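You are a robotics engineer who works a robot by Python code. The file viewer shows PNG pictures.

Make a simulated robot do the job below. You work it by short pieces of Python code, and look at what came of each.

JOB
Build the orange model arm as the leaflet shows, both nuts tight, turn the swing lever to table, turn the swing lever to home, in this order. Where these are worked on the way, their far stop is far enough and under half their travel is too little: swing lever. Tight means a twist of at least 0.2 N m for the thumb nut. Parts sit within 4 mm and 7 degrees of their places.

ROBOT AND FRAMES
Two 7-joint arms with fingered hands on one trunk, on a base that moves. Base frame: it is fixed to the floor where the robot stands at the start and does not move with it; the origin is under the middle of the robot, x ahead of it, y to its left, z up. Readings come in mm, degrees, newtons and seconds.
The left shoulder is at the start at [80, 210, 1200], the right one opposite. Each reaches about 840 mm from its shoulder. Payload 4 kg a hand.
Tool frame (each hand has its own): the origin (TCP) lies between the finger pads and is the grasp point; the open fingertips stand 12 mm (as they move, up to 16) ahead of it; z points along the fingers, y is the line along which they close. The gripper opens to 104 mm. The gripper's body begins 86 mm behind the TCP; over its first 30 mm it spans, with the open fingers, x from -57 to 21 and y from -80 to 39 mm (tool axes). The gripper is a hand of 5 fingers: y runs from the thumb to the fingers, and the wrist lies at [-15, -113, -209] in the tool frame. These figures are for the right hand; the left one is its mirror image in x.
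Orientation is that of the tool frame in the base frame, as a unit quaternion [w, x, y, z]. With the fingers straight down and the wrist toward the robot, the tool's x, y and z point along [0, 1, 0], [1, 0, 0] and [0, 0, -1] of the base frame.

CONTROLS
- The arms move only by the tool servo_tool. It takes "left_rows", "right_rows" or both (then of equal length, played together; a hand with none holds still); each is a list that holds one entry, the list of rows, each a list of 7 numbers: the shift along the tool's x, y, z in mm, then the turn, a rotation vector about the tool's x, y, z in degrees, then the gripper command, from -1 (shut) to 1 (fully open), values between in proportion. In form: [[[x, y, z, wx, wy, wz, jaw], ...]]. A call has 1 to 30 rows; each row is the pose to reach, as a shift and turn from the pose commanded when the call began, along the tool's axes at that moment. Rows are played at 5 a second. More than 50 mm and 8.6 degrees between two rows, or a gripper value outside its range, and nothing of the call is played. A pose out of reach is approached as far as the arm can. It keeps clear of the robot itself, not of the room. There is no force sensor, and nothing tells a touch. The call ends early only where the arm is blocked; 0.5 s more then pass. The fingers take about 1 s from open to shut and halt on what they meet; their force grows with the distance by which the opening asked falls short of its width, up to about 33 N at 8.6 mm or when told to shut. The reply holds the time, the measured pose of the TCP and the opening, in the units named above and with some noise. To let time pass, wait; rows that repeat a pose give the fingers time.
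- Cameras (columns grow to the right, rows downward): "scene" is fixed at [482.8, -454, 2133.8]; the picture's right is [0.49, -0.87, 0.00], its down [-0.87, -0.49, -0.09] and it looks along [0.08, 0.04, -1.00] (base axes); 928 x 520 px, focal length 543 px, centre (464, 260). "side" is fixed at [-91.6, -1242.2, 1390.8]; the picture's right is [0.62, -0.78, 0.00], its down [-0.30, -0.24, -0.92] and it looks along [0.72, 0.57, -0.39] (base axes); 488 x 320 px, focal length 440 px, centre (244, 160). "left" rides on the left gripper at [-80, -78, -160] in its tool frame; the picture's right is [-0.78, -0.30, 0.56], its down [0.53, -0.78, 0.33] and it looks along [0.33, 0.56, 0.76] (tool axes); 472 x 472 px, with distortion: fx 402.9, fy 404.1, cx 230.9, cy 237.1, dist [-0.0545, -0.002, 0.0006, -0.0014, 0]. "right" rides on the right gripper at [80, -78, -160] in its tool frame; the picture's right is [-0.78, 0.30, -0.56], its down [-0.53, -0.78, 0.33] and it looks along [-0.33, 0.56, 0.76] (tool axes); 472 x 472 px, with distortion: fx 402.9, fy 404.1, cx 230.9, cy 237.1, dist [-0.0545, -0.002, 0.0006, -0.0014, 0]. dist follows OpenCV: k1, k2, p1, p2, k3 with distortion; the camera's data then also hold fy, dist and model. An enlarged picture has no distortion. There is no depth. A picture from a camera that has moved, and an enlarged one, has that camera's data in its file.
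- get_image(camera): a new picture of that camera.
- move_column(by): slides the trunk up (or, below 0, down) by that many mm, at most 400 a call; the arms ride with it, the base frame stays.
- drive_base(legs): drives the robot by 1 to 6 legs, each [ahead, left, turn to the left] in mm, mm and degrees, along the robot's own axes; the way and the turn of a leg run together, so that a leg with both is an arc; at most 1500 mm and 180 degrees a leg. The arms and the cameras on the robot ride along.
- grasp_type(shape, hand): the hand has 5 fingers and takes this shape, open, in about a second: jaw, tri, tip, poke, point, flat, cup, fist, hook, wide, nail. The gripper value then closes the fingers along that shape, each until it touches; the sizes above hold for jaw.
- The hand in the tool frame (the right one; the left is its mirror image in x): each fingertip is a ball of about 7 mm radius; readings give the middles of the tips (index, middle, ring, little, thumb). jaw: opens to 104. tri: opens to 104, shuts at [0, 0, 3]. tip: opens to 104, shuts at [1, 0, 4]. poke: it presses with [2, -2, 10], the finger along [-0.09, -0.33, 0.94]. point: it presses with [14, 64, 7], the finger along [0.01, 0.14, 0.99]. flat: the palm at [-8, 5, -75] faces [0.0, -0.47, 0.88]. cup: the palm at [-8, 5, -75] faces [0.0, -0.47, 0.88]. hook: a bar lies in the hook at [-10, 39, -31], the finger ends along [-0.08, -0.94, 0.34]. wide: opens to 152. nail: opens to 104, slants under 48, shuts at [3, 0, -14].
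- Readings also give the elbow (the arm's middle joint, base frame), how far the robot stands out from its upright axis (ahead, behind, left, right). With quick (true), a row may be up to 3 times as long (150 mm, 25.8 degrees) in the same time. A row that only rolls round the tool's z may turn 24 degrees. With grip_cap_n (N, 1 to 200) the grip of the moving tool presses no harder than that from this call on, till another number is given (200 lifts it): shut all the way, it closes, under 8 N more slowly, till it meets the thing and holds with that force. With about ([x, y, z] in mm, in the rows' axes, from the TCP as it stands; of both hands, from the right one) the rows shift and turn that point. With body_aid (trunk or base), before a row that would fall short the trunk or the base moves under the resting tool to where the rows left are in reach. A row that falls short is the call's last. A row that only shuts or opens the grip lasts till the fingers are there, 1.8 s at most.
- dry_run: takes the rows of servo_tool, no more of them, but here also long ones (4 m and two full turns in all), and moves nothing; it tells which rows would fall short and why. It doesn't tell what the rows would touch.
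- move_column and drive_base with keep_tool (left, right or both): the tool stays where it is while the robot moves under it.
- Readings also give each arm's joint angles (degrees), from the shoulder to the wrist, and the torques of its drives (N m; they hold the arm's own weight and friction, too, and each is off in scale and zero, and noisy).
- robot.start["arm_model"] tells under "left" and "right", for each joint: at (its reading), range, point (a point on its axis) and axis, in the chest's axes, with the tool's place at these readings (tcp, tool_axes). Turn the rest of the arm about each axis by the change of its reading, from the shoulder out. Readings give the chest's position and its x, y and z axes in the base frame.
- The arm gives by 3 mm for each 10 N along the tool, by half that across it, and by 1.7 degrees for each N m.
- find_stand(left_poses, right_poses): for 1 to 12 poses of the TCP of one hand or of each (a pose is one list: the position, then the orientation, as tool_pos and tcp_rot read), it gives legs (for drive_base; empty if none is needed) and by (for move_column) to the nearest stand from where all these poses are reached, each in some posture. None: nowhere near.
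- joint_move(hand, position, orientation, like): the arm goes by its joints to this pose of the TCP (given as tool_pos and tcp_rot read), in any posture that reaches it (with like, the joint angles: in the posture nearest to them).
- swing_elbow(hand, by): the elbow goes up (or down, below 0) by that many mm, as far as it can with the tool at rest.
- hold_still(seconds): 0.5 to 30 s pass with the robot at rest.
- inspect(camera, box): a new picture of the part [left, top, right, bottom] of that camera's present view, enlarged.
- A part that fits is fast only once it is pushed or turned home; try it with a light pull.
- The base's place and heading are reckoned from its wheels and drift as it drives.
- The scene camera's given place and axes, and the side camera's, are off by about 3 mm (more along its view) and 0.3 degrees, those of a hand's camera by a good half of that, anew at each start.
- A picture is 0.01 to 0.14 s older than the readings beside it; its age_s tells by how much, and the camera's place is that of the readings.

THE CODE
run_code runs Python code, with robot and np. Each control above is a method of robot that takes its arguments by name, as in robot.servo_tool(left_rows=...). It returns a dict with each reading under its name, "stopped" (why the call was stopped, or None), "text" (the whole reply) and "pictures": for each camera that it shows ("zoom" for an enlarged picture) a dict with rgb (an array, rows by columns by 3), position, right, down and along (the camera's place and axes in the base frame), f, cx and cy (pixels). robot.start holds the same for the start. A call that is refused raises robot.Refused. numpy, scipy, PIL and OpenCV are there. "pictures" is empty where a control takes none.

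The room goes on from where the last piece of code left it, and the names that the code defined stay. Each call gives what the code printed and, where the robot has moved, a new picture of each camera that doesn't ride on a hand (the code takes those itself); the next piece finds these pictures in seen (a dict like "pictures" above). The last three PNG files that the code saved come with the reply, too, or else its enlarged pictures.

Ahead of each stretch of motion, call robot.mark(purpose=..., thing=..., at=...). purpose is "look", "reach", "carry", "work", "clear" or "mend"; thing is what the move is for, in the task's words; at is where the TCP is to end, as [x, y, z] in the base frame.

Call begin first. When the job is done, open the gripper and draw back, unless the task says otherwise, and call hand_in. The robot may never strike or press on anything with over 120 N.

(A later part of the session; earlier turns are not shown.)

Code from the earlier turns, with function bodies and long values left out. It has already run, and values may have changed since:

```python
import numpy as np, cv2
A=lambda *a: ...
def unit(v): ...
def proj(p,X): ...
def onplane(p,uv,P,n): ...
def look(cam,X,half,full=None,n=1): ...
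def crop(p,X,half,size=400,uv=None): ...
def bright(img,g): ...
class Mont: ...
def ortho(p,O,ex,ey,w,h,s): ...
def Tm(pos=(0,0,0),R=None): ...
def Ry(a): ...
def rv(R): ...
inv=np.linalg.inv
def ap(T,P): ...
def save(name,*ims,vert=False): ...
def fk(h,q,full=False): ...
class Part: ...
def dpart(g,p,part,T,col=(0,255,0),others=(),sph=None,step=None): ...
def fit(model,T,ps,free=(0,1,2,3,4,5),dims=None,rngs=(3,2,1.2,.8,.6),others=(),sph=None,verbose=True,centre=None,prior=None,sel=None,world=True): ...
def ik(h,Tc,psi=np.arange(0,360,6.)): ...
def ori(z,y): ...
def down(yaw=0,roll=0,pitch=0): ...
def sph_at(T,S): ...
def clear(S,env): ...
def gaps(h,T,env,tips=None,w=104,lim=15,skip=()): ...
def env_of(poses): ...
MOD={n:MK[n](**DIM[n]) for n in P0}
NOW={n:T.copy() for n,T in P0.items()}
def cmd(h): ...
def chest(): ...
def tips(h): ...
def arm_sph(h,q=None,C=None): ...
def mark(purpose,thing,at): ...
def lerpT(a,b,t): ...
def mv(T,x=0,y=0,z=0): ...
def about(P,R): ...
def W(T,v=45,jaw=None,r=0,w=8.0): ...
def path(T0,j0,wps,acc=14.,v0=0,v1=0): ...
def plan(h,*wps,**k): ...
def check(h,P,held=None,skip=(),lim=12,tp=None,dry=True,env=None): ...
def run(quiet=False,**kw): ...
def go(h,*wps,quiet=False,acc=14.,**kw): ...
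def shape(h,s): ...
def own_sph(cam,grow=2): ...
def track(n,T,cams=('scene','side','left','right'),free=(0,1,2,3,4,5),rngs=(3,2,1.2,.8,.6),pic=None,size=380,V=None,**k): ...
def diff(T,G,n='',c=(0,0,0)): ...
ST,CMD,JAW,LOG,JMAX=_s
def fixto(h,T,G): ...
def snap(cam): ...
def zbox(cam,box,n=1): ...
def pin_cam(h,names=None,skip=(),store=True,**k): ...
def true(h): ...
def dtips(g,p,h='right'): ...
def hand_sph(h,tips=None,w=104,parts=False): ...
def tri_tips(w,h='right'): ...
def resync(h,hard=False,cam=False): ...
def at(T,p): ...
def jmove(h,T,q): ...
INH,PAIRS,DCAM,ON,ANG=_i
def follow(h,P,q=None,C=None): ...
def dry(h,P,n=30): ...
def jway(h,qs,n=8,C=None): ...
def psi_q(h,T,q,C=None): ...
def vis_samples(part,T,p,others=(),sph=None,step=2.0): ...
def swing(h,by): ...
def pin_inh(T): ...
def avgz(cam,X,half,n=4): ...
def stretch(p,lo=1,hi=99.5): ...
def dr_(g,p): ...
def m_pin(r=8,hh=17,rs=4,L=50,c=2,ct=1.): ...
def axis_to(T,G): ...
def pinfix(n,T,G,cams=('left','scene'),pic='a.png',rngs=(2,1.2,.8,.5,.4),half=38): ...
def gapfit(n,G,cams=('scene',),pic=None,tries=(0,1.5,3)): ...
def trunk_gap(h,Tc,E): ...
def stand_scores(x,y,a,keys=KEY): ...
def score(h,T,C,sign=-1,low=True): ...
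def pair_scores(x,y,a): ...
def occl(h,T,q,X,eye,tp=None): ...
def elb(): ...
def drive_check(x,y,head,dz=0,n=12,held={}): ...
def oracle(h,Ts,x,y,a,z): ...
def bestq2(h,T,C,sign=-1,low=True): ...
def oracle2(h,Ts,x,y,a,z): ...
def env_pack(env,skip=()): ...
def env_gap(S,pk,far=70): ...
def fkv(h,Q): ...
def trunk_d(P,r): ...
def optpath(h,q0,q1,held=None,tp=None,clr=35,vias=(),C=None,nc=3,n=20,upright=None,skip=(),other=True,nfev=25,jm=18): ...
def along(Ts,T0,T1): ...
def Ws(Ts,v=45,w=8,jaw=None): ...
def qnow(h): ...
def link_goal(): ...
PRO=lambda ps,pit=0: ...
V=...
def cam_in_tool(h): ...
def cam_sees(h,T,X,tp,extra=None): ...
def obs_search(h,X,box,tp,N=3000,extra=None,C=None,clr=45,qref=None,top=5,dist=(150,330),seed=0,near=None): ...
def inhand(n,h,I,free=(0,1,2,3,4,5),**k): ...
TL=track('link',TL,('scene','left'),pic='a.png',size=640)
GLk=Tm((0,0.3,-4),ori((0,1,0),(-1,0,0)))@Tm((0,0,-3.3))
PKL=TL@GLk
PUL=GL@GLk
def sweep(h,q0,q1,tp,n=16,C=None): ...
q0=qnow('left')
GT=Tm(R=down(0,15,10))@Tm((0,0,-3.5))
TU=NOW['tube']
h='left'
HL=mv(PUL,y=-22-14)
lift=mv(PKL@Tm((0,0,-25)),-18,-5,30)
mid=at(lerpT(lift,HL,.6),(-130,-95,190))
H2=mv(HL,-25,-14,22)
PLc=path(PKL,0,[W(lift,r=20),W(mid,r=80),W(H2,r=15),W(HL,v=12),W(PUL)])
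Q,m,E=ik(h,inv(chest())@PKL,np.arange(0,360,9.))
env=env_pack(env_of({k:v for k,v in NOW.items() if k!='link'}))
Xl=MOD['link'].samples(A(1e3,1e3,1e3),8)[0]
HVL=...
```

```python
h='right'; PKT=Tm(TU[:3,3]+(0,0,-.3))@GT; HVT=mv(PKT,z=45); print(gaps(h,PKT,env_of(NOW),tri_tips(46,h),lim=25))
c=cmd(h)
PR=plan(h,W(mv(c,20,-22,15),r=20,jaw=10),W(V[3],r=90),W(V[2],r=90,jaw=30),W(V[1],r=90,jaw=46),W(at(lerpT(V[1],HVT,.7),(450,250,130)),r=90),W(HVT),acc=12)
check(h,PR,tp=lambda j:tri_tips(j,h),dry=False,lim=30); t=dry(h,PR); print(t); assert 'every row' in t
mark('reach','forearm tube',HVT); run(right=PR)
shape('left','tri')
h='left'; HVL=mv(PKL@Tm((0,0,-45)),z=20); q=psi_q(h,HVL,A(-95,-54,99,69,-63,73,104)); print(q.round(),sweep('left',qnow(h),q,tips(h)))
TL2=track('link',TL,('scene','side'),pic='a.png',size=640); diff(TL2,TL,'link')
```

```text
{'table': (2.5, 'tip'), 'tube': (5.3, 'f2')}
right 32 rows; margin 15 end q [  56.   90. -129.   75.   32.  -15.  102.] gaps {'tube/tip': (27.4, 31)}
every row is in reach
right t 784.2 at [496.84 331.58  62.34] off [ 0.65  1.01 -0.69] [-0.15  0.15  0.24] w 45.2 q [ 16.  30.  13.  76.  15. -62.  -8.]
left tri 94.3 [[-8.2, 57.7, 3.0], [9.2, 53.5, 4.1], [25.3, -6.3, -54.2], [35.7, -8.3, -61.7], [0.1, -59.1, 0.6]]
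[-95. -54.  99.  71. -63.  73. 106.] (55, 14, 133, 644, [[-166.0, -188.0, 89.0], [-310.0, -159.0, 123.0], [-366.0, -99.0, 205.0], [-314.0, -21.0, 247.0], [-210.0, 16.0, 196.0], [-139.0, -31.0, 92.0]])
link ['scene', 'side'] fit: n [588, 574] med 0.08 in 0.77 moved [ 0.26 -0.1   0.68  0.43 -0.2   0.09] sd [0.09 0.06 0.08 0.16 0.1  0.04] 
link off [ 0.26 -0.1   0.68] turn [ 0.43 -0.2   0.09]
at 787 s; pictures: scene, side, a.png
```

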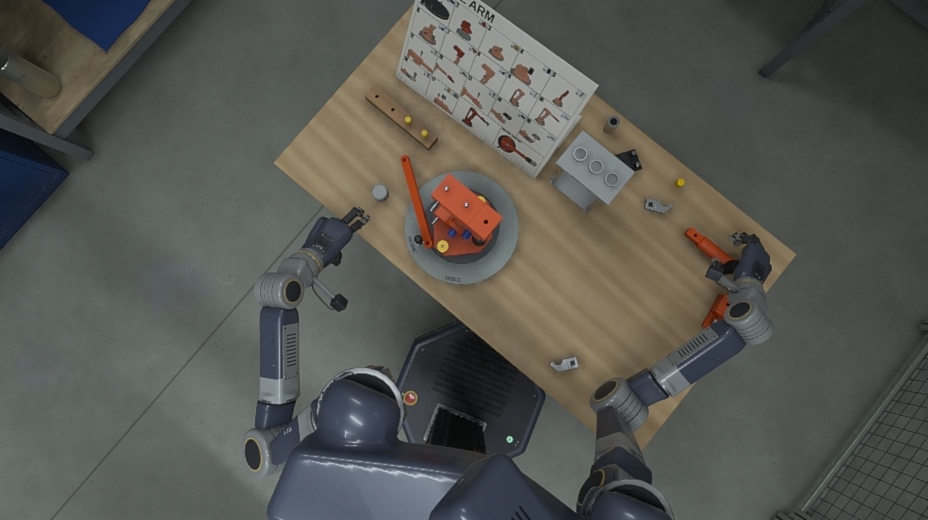

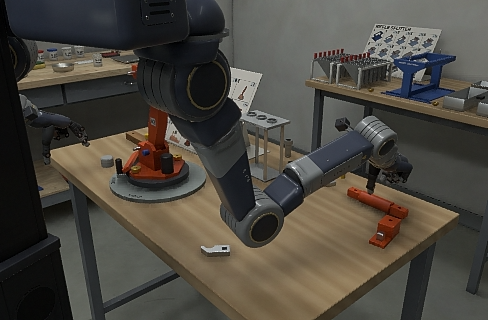

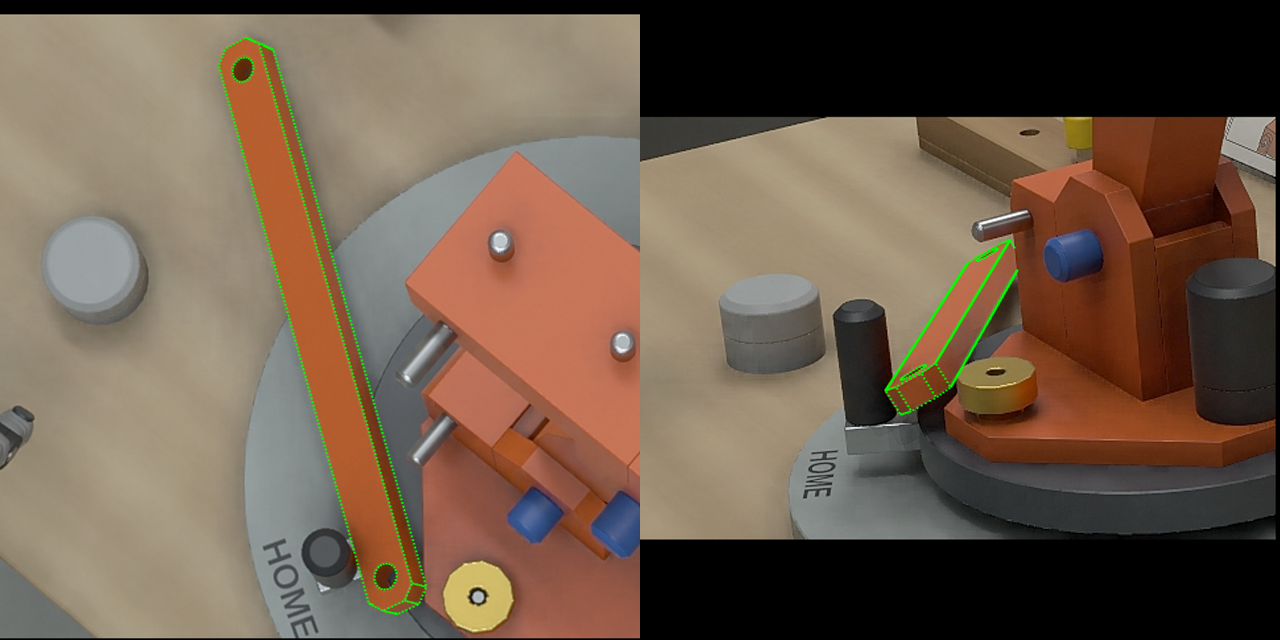

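```python
TL=lerpT(TL,TL2,.5); NOW['link']=TL; PKL=TL@GLk; HVL=mv(PKL@Tm((0,0,-45)),z=10)
q0=qnow(h); qv=q0+(q-q0)*.72; Tv=chest()@fk(h,qv); print(qv.round(),Tv[:3,3])
mark('mend','link rod',HVL)
jmove(h,Tv,qv); resync(h,hard=True); assert qnow(h)[5]>20
Ts=along([cmd(h)]+jway(h,[qnow(h),psi_q(h,HVL,q)],4)+[HVL],cmd(h),HVL)[1:]
PL=plan(h,*Ws(Ts[:-1],40,jaw=(80,45)),W(HVL,v=25,jaw=36),acc=10)
check(h,PL,tp=lambda j:tri_tips(j,h),dry=False,lim=40); t=dry(h,PL); print(t); assert 'every row' in t
run(left=PL)
pin_cam(h,pic='a.png'); resync(h,cam=True); diff(true(h),HVL,'hand')
```

```text
[-81. -54.  94.  83. -24.  36.  66.] [-252.08   10.15  227.24]
joint move None [-80. -55.  93.  83. -20.  36.  64.] t 791.3
  off [0.77 0.03 0.27] [0.05 0.23 0.3 ]
left 11 rows; margin 12 end q [-95. -53. 100.  70. -64.  73. 105.] gaps {}
every row is in reach
left t 794.8 at [-137.61  -32.95   82.04] off [ 1.92 -0.56  0.03] [ 0.   -0.4  -0.21] w 36.2 q [-94. -58.  93.  70. -56.  70. 102.]
left sees ['base', 'grip', 'turn', 'link', 'tube', 'foot', 'blue2', 'A2', 'motor'] n 2187 med 0.16 in 0.78 delta [ 0.64 -0.35  0.7   0.05 -0.03  0.02] sd [0.15 0.17 0.16 0.05 0.04 0.02]
  used [ 0.34 -0.14  0.51  0.04 -0.04 -0.01] hand shift [ 0.3  -0.1   0.31]
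hand off [ 2.5  -1.04  0.53] turn [ 0.05 -0.43 -0.19]
at 795 s; pictures: scene, side, a.png
```

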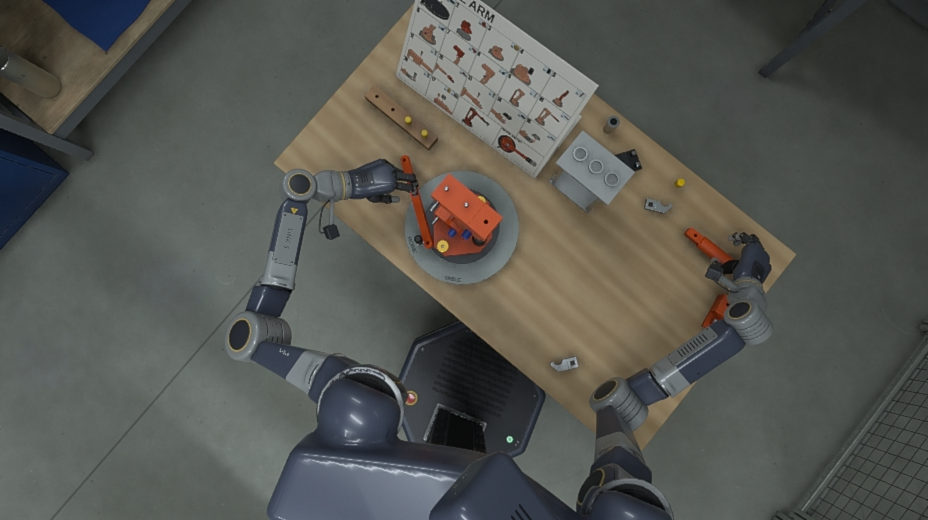

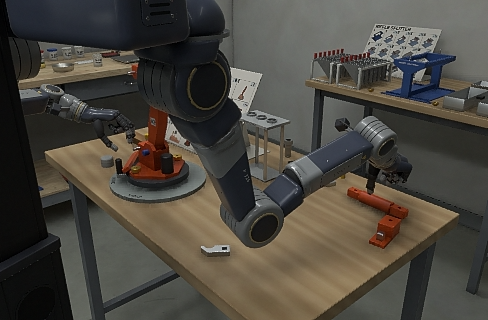

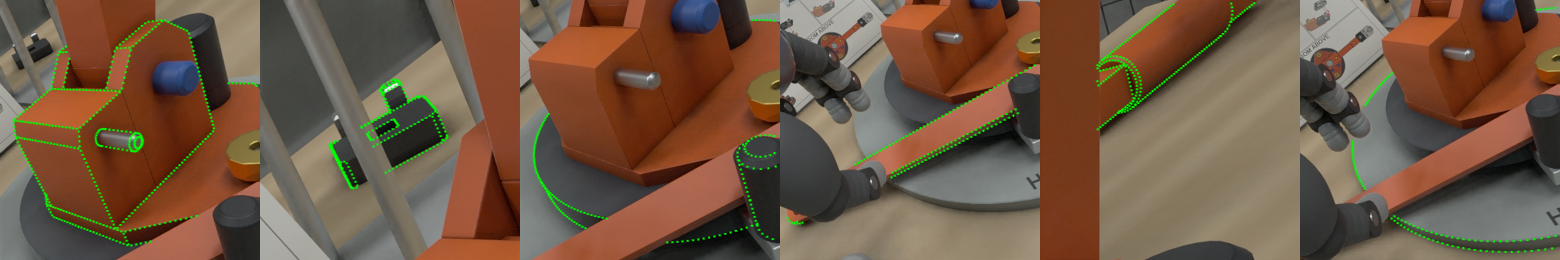

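```python
GLk=Tm((0,0.8,-1),ori((0,1,0),(-1,0,0)))@Tm((0,1,-3.3)); PKL=TL@GLk
print(gaps(h,PKL,env_of(NOW),tri_tips(32,h),lim=25))
tgt=lerpT(PKL,fixto(h,true(h),PKL),.6)
go(h,W(tgt@Tm((0,0,-22)),v=14,r=8,jaw=32),W(tgt,v=6),acc=6)
pin_cam(h,store=False); resync(h,cam=True); Tt=true(h); diff(Tt,PKL,'hand')
TL2=track('link',TL,('scene','side','left')); diff(TL2,TL,'link'); print('tips in link',ap(inv(TL2)@Tt,tips(h)[[0,1,4]]))
Mont([crop(look('scene',TL[:3,3],50),TL[:3,3],45,472),look('left',TL[:3,3],32)],2,'a.png',lambda g,p:dtips(g,p,'left'),gamma=.6)
```

```text
{'table': (12.3, 'tip'), 'turn': (5.4, 'tip'), 'foot': (0.7, 'tip'), 'link': (5.6, 'tip')}
left t 796.6 at [-121.99  -20.09   34.83] off [-2.78  0.58  1.89] [-0.42 -0.08 -0.21] w 33.9 q [-97. -53.  91.  65. -58.  67.  98.]
left sees ['base', 'turn', 'link', 'blue2', 'foot', 'motor', 'nut2', 'grip', 'A2'] n 1431 med 0.15 in 0.81 delta [-0.17 -0.49  0.57 -0.2  -0.04 -0.01] sd [0.17 0.19 0.19 0.09 0.12 0.06]
  used [-0.09 -0.38  0.58 -0.09 -0.06 -0.01] hand shift [-0.07 -0.4   0.52]
hand off [-2.95  0.21  2.42] turn [-0.52 -0.04 -0.15]
link ['scene', 'side', 'left'] fit: n [457, 467, 232] med 0.13 in 0.88 moved [-0.03 -0.14  0.09  0.04 -0.02  0.01] sd [0.09 0.07 0.06 0.21 0.13 0.06] 
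link off [-0.03 -0.14  0.09] turn [ 0.04 -0.02  0.01]
tips in link [[-24.62  -1.74   6.05]
 [-23.49  -1.84 -12.25]
 [ 22.69  -2.58  -2.79]]
at 797 s; pictures: scene, side, a.png
```

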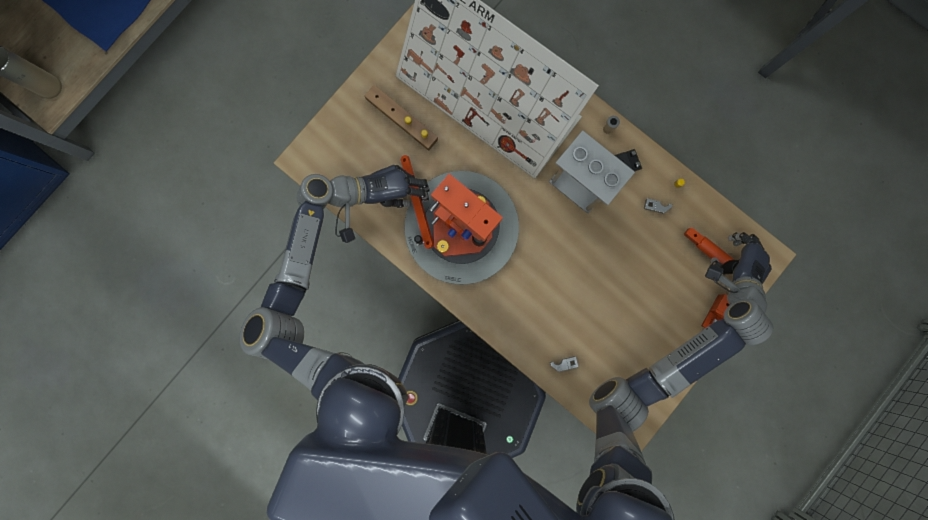

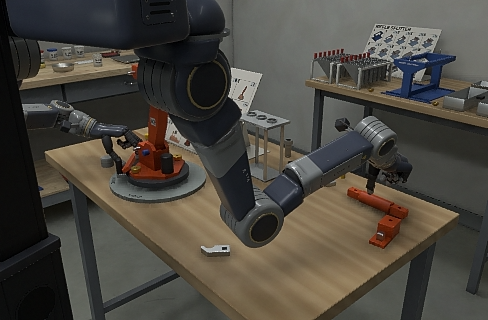

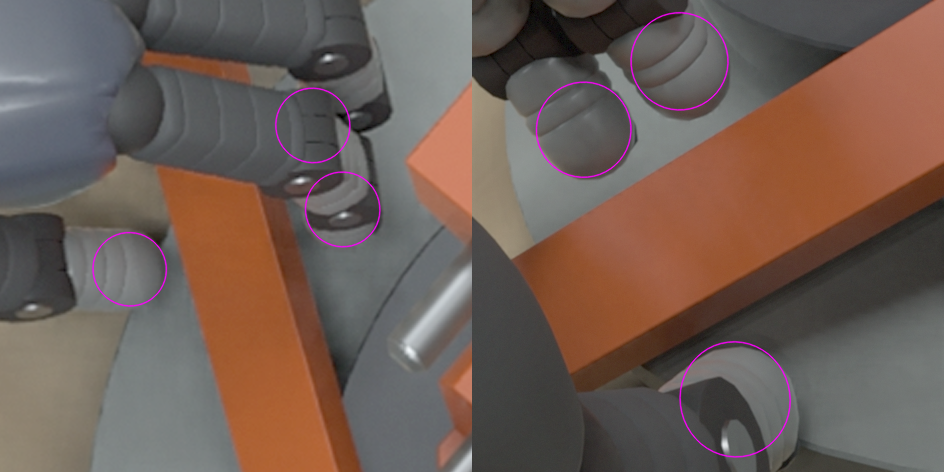

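```python
c=cmd(h); c2=mv(c,*(TL[:3,:3]@A(0,2.7,1.8)))
run(left=[(lerpT(c,c2,.4),28),(c2,24),(c2,17),(c2,0),(c2,0),(c2,0)],grip_cap_n=15)
pin_cam(h,store=False,skip=('link',)); Tt=true(h)
TL2=track('link',TL,('scene','side','left')); diff(TL2,TL,'link'); print('tips in link',ap(inv(TL2)@Tt,tips(h)[[0,1,4]]))
Mont([crop(look('scene',TL[:3,3],50),TL[:3,3],45,472),look('left',TL[:3,3],26)],2,'a.png',gamma=.6)
```

```text
left t 798.4 at [-118.65  -21.71   32.33] off [-0.11 -0.8   0.2 ] [-0.34 -0.08 -0.14] w 19.2 q [-96. -52.  91.  66. -59.  67.  98.]
left sees ['base', 'turn', 'blue2', 'foot', 'nut2', 'motor', 'tube', 'A2'] n 1366 med 0.20 in 0.76 delta [-0.67  1.52 -0.17 -0.19 -0.11  0.31] sd [0.17 0.23 0.16 0.09 0.07 0.08]
  used [-0.61  1.33 -0.13 -0.07 -0.04  0.2 ] hand shift [-0.4   0.61 -0.21]
link ['scene', 'side', 'left'] fit: n [439, 360, 196] med 0.14 in 0.88 moved [ 0.57  0.9   0.3  -4.74  2.49 -1.14] sd [0.1  0.08 0.08 0.3  0.19 0.08] 
link off [0.57 0.9  0.3 ] turn [-4.74  2.49 -1.14]
tips in link [[-14.94  -0.06   6.38]
 [-15.12  -0.07  -9.63]
 [ 14.39   1.    -0.27]]
at 798 s; pictures: scene, side, a.png
```

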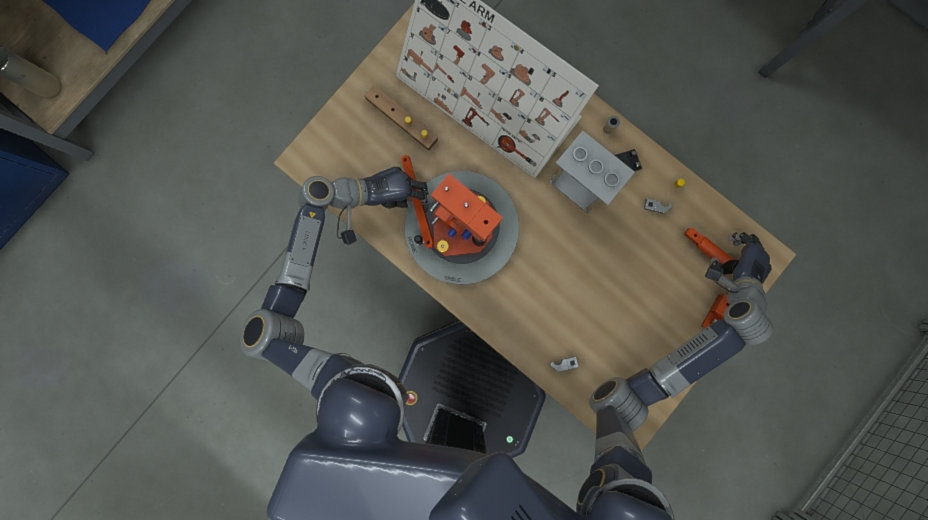

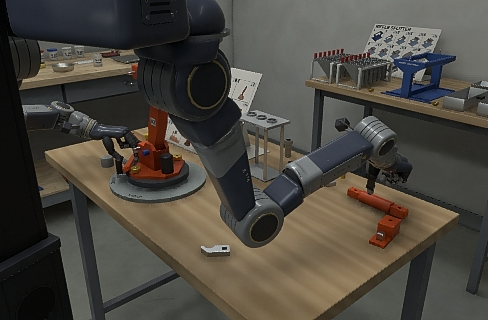

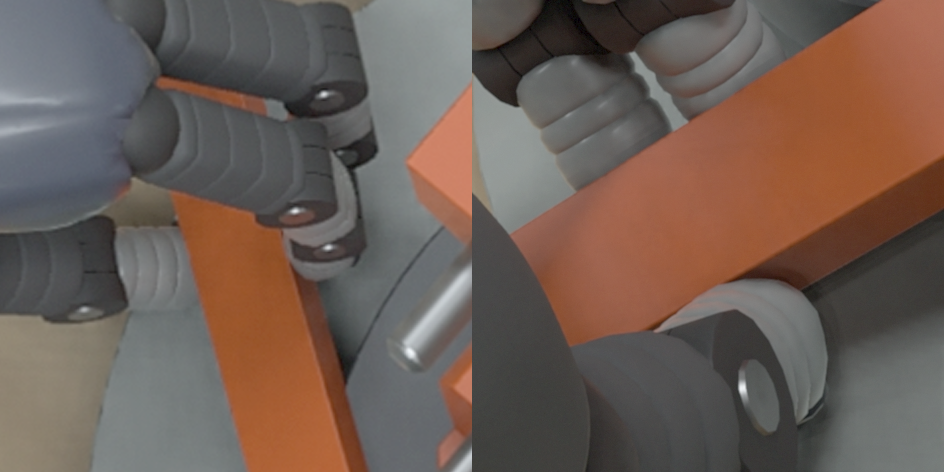

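```python
TL=TL2; INH['link']=inv(Tt)@TL; del NOW['link']; resync(h,cam=True)
GL=link_goal(); PUL=GL@inv(INH['link']); HL=mv(PUL,y=-22-16); H2=mv(HL,-30,-12,24)
c=cmd(h); l1=mv(c,-1,2,10); l2=mv(c,-38,27,34); l3=mv(c,-50,10,90); mid=at(lerpT(l3,HL,.62),(-140,-85,200))
PL=plan(h,W(l1,v=6,r=5),W(l2,v=16,r=20),W(l3,v=30,r=30),W(mid,r=70,w=7),W(H2,r=15,w=7),W(HL,v=12),acc=8)
env=env_pack(env_of(NOW)); print([round(env_gap(np.c_[ap(T_@INH['link'],Xl),np.zeros(len(Xl))],env).min()) for T_,j in PL])
check(h,PL,held=('link',INH['link']),dry=False,lim=25); t=dry(h,PL); print(t); assert 'every row' in t
mark('carry','link rod',HL); run(left=PL)
pin_cam(h,pic='b.png'); resync(h,cam=True)
TL=track('link',true(h)@INH['link'],('left','scene','side'),pic='a.png',size=560,rngs=(4,3,2,1.2,.8,.6))
diff(TL,GL,'low hole',(0,0,107.6)); diff(TL,GL,'top hole',(0,0,-107.6))
```

```text
[2, 3, 2, 8, 9, 22, 34, 41, 46, 45, 44, 46, 47, 48, 48, 46, 43, 40, 35, 31, 30, 29, 23, 16, 13, 13]
left 26 rows; margin 3 end q [-57. -25.  94. 103. -66.  91.  10.] gaps {'table/tip': (20.7, 0), 'turn/f0': (8.8, 0), 'foot/tip': (9.1, 0), 'table/held': (4.7, 0), 'turn/held': (1.9, 0), 'foot/held': (10.1, 0), 'base/held': (4.5, 0), 'nut2/held': (7.3, 0), 'rack/held': (20.0, 4), 'elbow/held': (16.4, 25)}
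every row is in reach
left t 804.7 at [-41.46 -71.17 199.77] off [-1.44 -1.21 -2.41] [ 0.1  -0.1  -0.36] w 18.7 q [-57. -24.  96. 102. -67.  94.  10.]
left sees ['tube', 'wrist', 'base', 'A2', 'elbow', 'blue2', 'nut2', 'motor', 'blue1'] n 1888 med 0.18 in 0.77 delta [ 0.36  0.76  0.18 -0.01  0.14 -0.05] sd [0.21 0.23 0.1  0.04 0.03 0.02]
  used [ 0.22  0.38 -0.09 -0.01  0.1  -0.02] hand shift [0.32 0.45 0.23]
link ['left', 'scene', 'side'] fit: n [239, 126, 516] med 0.16 in 0.88 moved [ 0.33 -1.33  1.16 -0.46 -1.53 -0.98] sd [0.07 0.05 0.11 0.03 0.04 0.28] 
low hole off [  2.08 -40.54  -0.85] turn [-0.36 -1.5  -1.36]
top hole off [ -3.54 -39.47  -0.56] turn [-0.36 -1.5  -1.36]
at 805 s; pictures: scene, side, b.png, a.png
```

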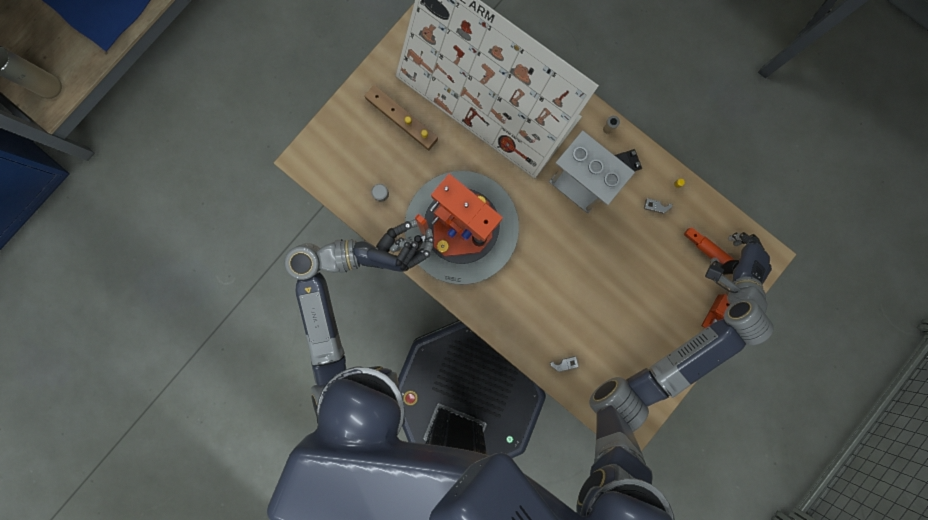

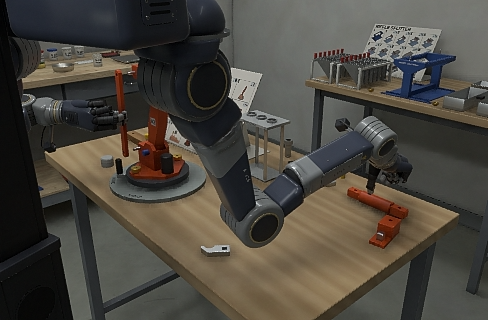

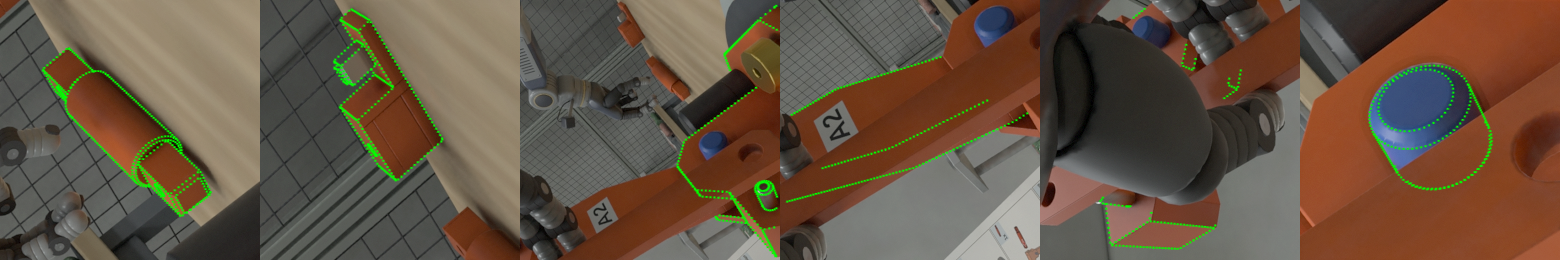

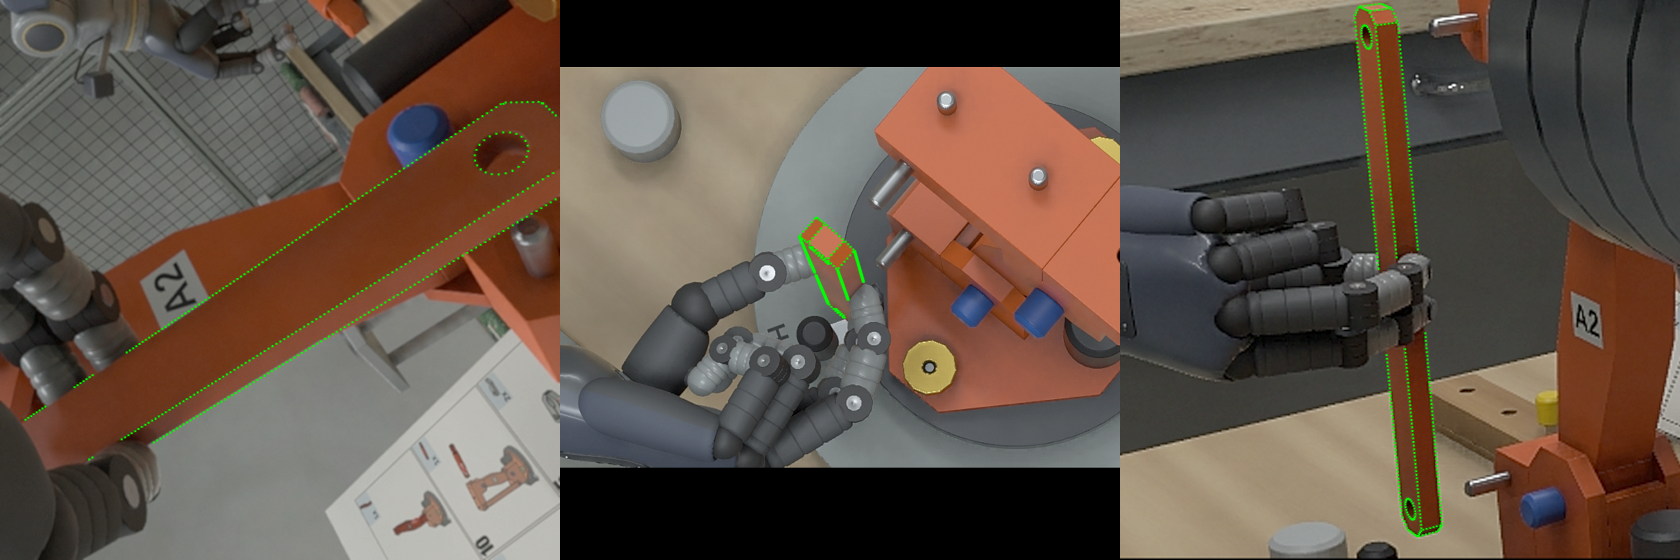

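```python
PEG=Part().cyl((0,0),4,1,0,-21.4,0,1.5)
def pegs(pic=None):
    out=[];ims=[]
    for X in(ap(NOW['base'],(-46,-25.3,58)),ap(NOW['elbow'],(-74.02,-25.2,40.97))):
        V=[]
        for cname in('scene','side'):
            p=avgz(cname,X+(0,-10,0),30,2); p['sph']=own_sph(cname,1); V.append(p)
        T=fit(PEG,Tm(X),V,free=(0,1,2),rngs=(2,1.2,.8,.5),others=[(MOD['link'],TL),(MOD['elbow'],NOW['elbow'])]); out.append(T[:3,3]); ims+=[(crop(p,X+(0,-12,0),24,330),T) for p in V]
    if pic: Mont([i[0] for i in ims],4,pic,lambda g,p,i:dpart(g,p,PEG,ims[i][1]),.7)
    print(out,np.linalg.norm(out[0]-out[1])); return out
pA,pB=pegs('a.png')
Mont([zbox('scene',[440,105,595,192]),zbox('scene',[455,60,610,147])],1,'b.png',gamma=.9)
pl=snap('left'); Mont([zbox('left',[330,330,472,472])],1,'c.png')
```

```text
fit: n [67, 82] med 0.18 in 0.72 moved [ 0.62 -0.37  0.52] sd [0.21 0.17 0.2 ] 
fit: n [66, 80] med 0.25 in 0.67 moved [-0.36 -0.1  -0.04] sd [0.16 0.17 0.23] 
[array([-45.61, -25.21,  94.52]), array([-32.51, -25.15, 308.43])] 214.31607294668402
at 805 s; pictures: a.png, b.png, c.png
```

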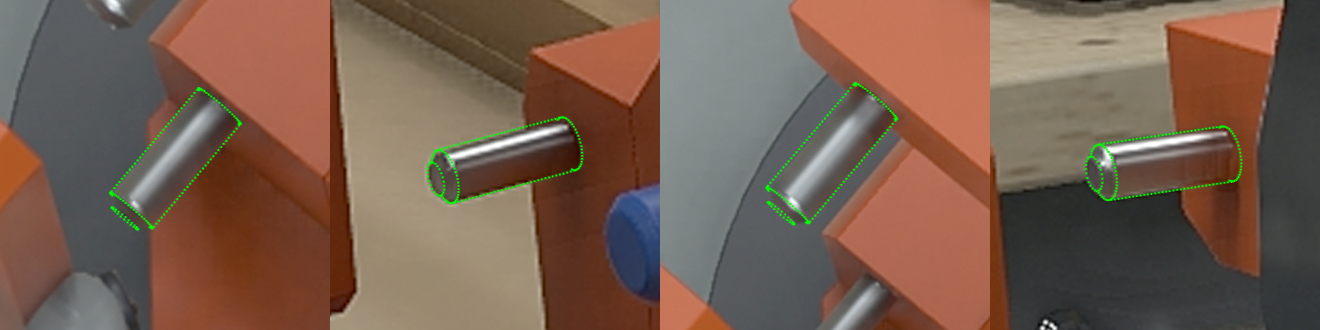

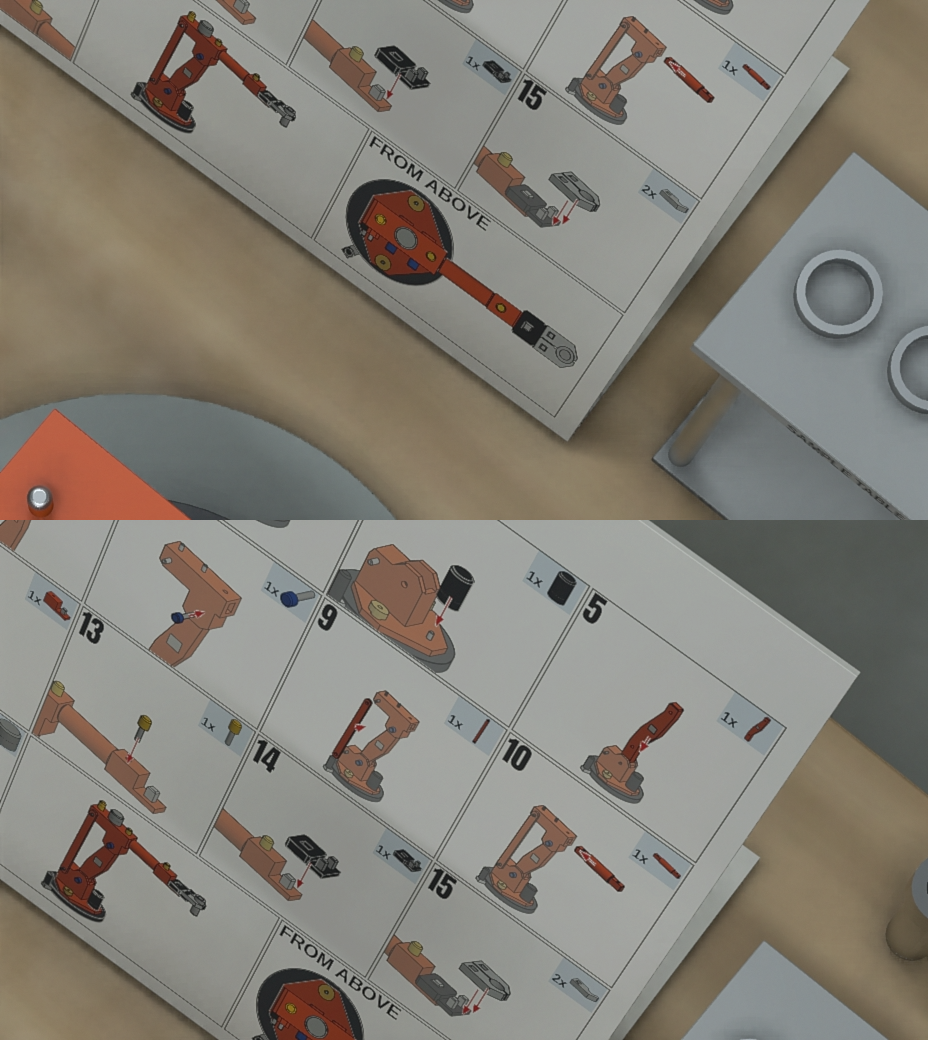

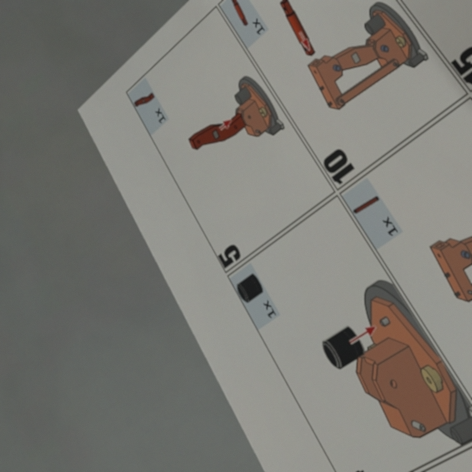

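```python
ey=unit(A(0,345-194,272)); ex=A(1,0,0); n_=np.cross(ex,ey)
full=snap('scene'); z=avgz('scene',onplane(full,(508,146),(0,194,0),n_),40,6)
O=onplane(z,proj(z,onplane(full,(506,145),(0,194,0),n_)),(0,194,0),n_); print(O)
im=ortho(z,O,ex,ey,45,32,12); ims=[bright(im,.8)]
try:
    zs=avgz('side',O,40,6); ims.append(bright(ortho(zs,O,ex,ey,45,32,12),.8))
except Exception as e: print(e)
save('a.png',*ims,vert=True)
```

```text
[-41.94 213.23  34.64]
at 805 s; pictures: a.png
```

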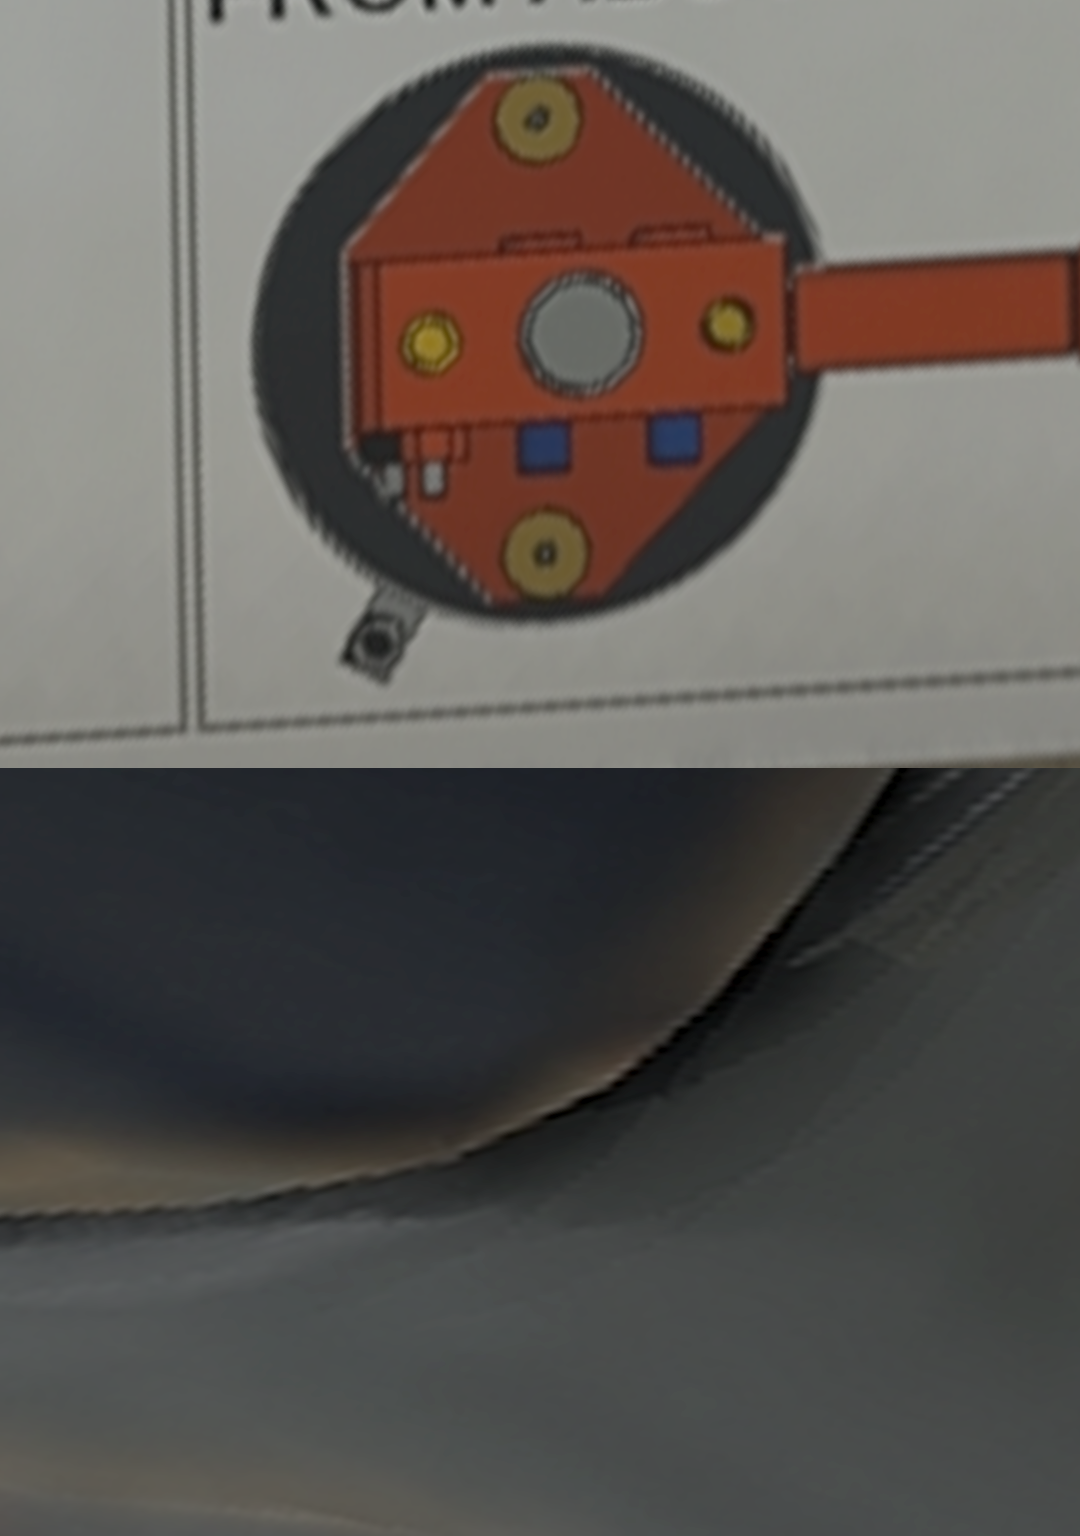

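```python
pA=(pA+ap(NOW['base'],(-46,-25.3,58)))/2
GL=Tm((pA+pB)/2+(0,-5,0),ori(unit(pA-pB),(0,1,0))); 
G=mv(GL,y=-21.4-3); tgt=fixto(h,TL,G)
mark('work','link rod',fixto(h,TL,GL))
go(h,W(tgt,v=5,w=.8),acc=3)
def linkfix(T,pic='a.png'):
    pin_cam(h,store=False); T=track('link',T,('left','scene','side'),pic=pic,size=560)
    print('low hole',ap(T,(0,5,107.6))-pA,'top hole',ap(T,(0,5,-107.6))-pB,'turn',rv(T[:3,:3]@GL[:3,:3].T)); return T
TL=linkfix(G)
```

```text
left t 806.0 at [-39.1  -54.89 200.88] off [ 0.71  0.13 -1.07] [ 0.14  0.38 -0.01] w 18.8 q [-59. -23.  96. 103. -69.  90.  10.]
left sees ['tube', 'base', 'wrist', 'A2', 'elbow', 'blue2', 'nut2', 'motor', 'turn'] n 1647 med 0.17 in 0.77 delta [-0.27 -1.23 -0.58  0.07  0.04 -0.01] sd [0.21 0.26 0.11 0.05 0.04 0.02]
  used [-0.11 -1.   -0.59  0.03  0.02 -0.02] hand shift [-0.1  -1.01 -0.59]
link ['left', 'scene', 'side'] fit: n [226, 117, 509] med 0.17 in 0.86 moved [0.99 0.18 0.26 0.08 1.61 0.11] sd [0.08 0.05 0.12 0.04 0.04 0.29] 
low hole [ -2.05 -24.09   0.2 ] top hole [  4.01 -24.36   0.34] turn [0.08 1.61 0.11]
at 806 s; pictures: scene, side, a.png
```

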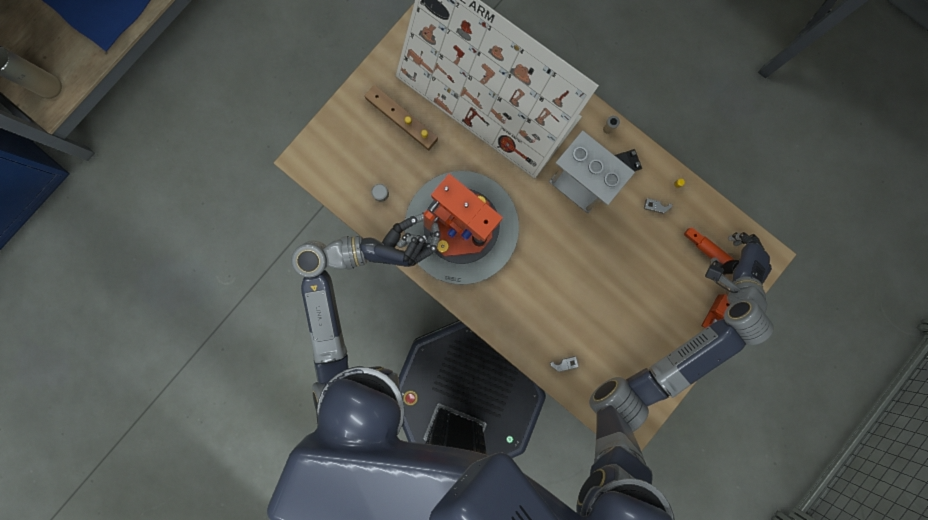

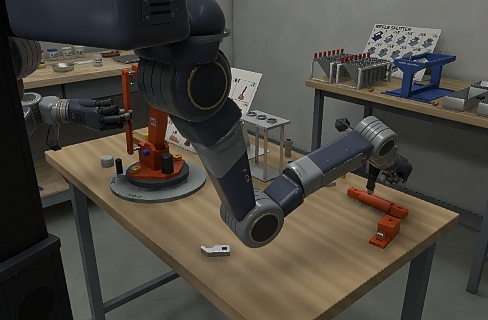

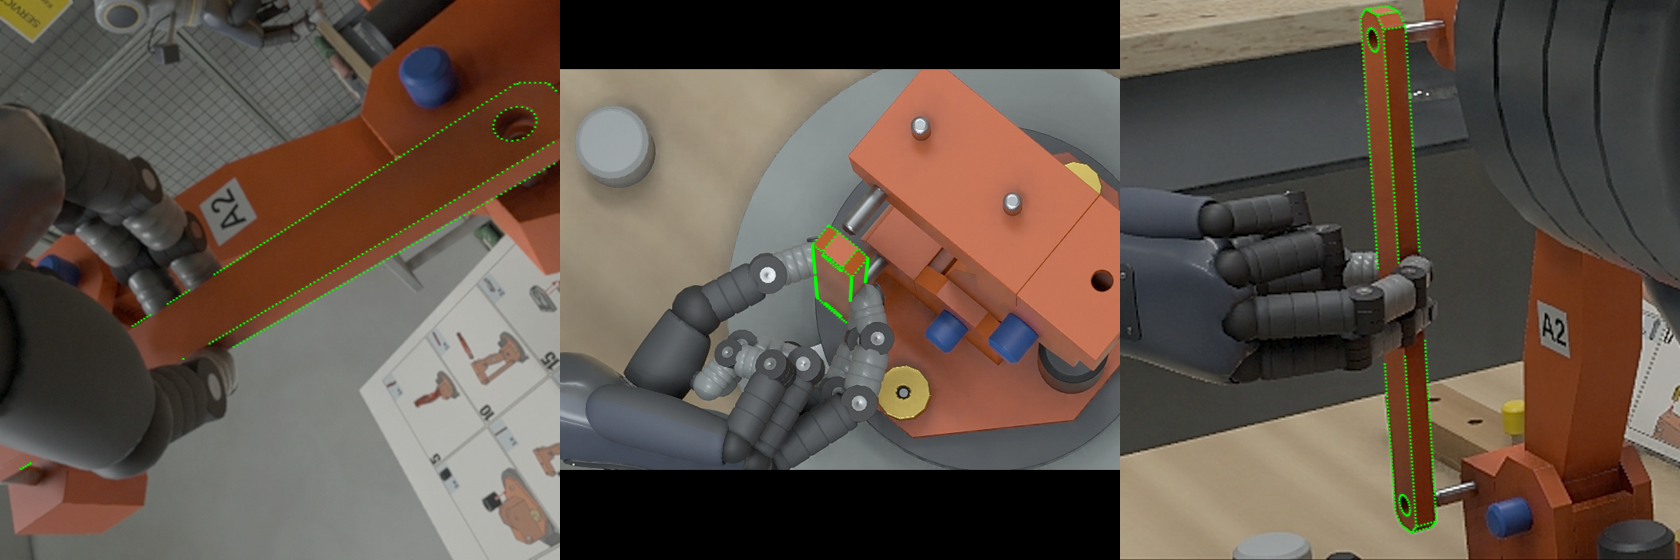

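```python
c=cmd(h); print(tips(h)[[0,1,4]])
tgt=mv(about(TL[:3,3],Ry(-.8))@c,-.7,0,-.2)
go(h,W(tgt,v=2,w=.5),acc=2)
TL=linkfix(TL,None); print(tips(h)[[0,1,4]], rv((inv(true(h))@TL)[:3,:3]@INH['link'][:3,:3].T))
```

```text
[[ -8.6  14.9   2.7]
 [  8.9  15.2   3. ]
 [ -0.3 -14.1   2.1]]
left t 806.9 at [-40.29 -56.74 201.78] off [ 0.23 -1.72  0.05] [ 0.21  0.05 -0.02] w 18.8 q [-59. -23.  96. 103. -68.  90.  10.]
left sees ['tube', 'base', 'wrist', 'A2', 'blue2', 'elbow', 'nut2', 'motor', 'blue1'] n 1671 med 0.18 in 0.75 delta [-0.19  0.47  0.29  0.01  0.05 -0.01] sd [0.21 0.27 0.11 0.05 0.04 0.02]
  used [-0.21  0.42  0.28  0.01  0.05 -0.01] hand shift [-0.16  0.43  0.4 ]
link ['left', 'scene', 'side'] fit: n [233, 111, 511] med 0.16 in 0.85 moved [-0.81 -0.07  0.02 -0.15 -0.76 -0.12] sd [0.07 0.05 0.1  0.04 0.04 0.3 ] 
low hole [ -1.42 -24.41   0.09] top hole [  1.78 -24.16   0.48] turn [-0.07  0.84 -0.01]
[[ -8.6  14.9   2.7]
 [  8.9  15.2   3. ]
 [ -0.3 -14.1   2.1]] [-1.3  -0.62 -0.04]
at 807 s; pictures: scene, side, 2801_zoom.png, 2803_zoom.png, 2805_zoom.png
```

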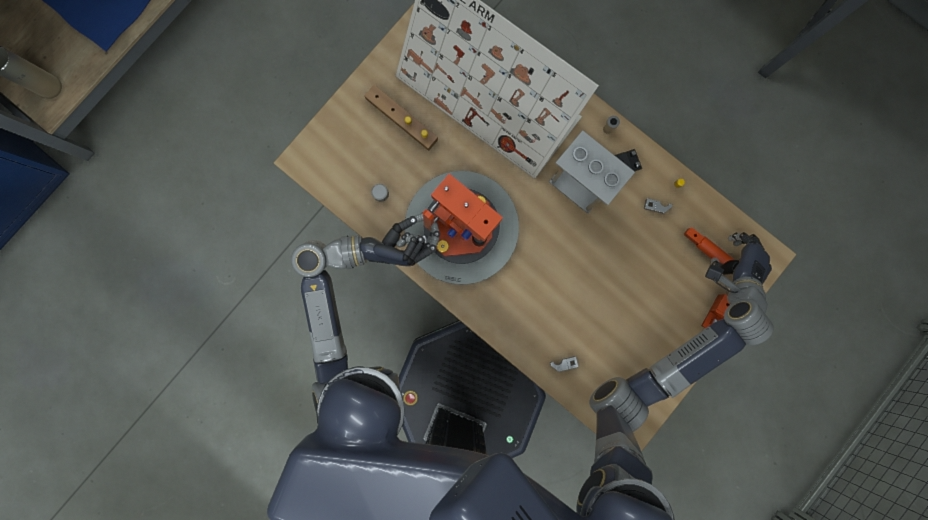

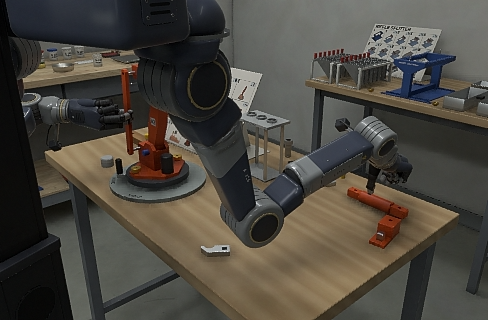

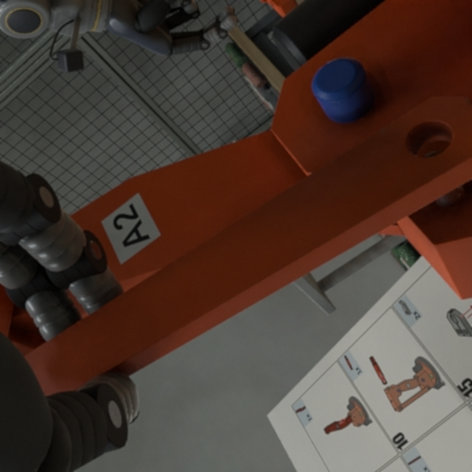

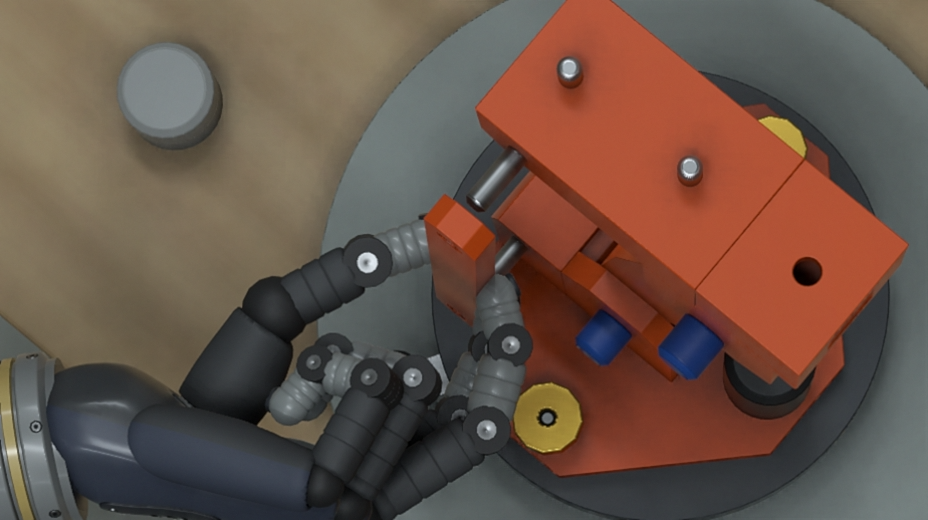

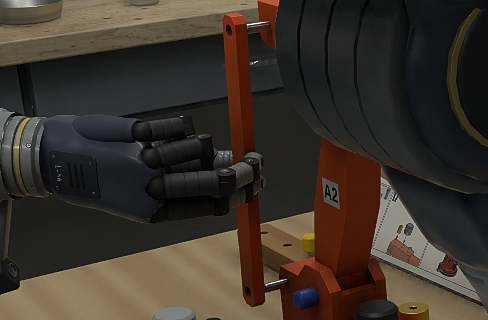

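```python
c=cmd(h); tgt=mv(about(TL[:3,3],Ry(-.8))@c,-.15,0,-.2)
go(h,W(mv(tgt,y=1),v=2,w=.5,r=.5),W(mv(tgt,y=8),v=2.5),acc=2)
TL=linkfix(mv(GL,y=-16.5)); print(ST['left_joint torques'])
```

```text
left t 808.6 at [-40.3  -47.79 201.29] off [ 0.36 -0.77 -0.22] [ 0.01  0.11 -0.08] w 18.8 q [-62. -23.  97. 102. -69.  89.  11.]
left sees ['tube', 'base', 'wrist', 'A2', 'blue2', 'nut2', 'elbow', 'motor', 'blue1'] n 1481 med 0.17 in 0.74 delta [-0.89  0.8  -0.97  0.09  0.05 -0.03] sd [0.24 0.3  0.11 0.06 0.04 0.02]
  used [-0.89  0.75 -0.91  0.05  0.04 -0.01] hand shift [-0.86  0.71 -0.88]
link ['left', 'scene', 'side'] fit: n [222, 114, 511] med 0.16 in 0.81 moved [ 0.27  0.46 -0.11  0.1  -0.25 -0.35] sd [0.07 0.05 0.12 0.04 0.04 0.3 ] 
low hole [  0.74 -15.82  -0.43] top hole [ -0.14 -16.27   0.23] turn [ 0.1  -0.25 -0.35]
[-0.25, -4.27, 1.65, 5.63, 1.56, -0.31, 0.01]
at 809 s; pictures: scene, side, a.png
```

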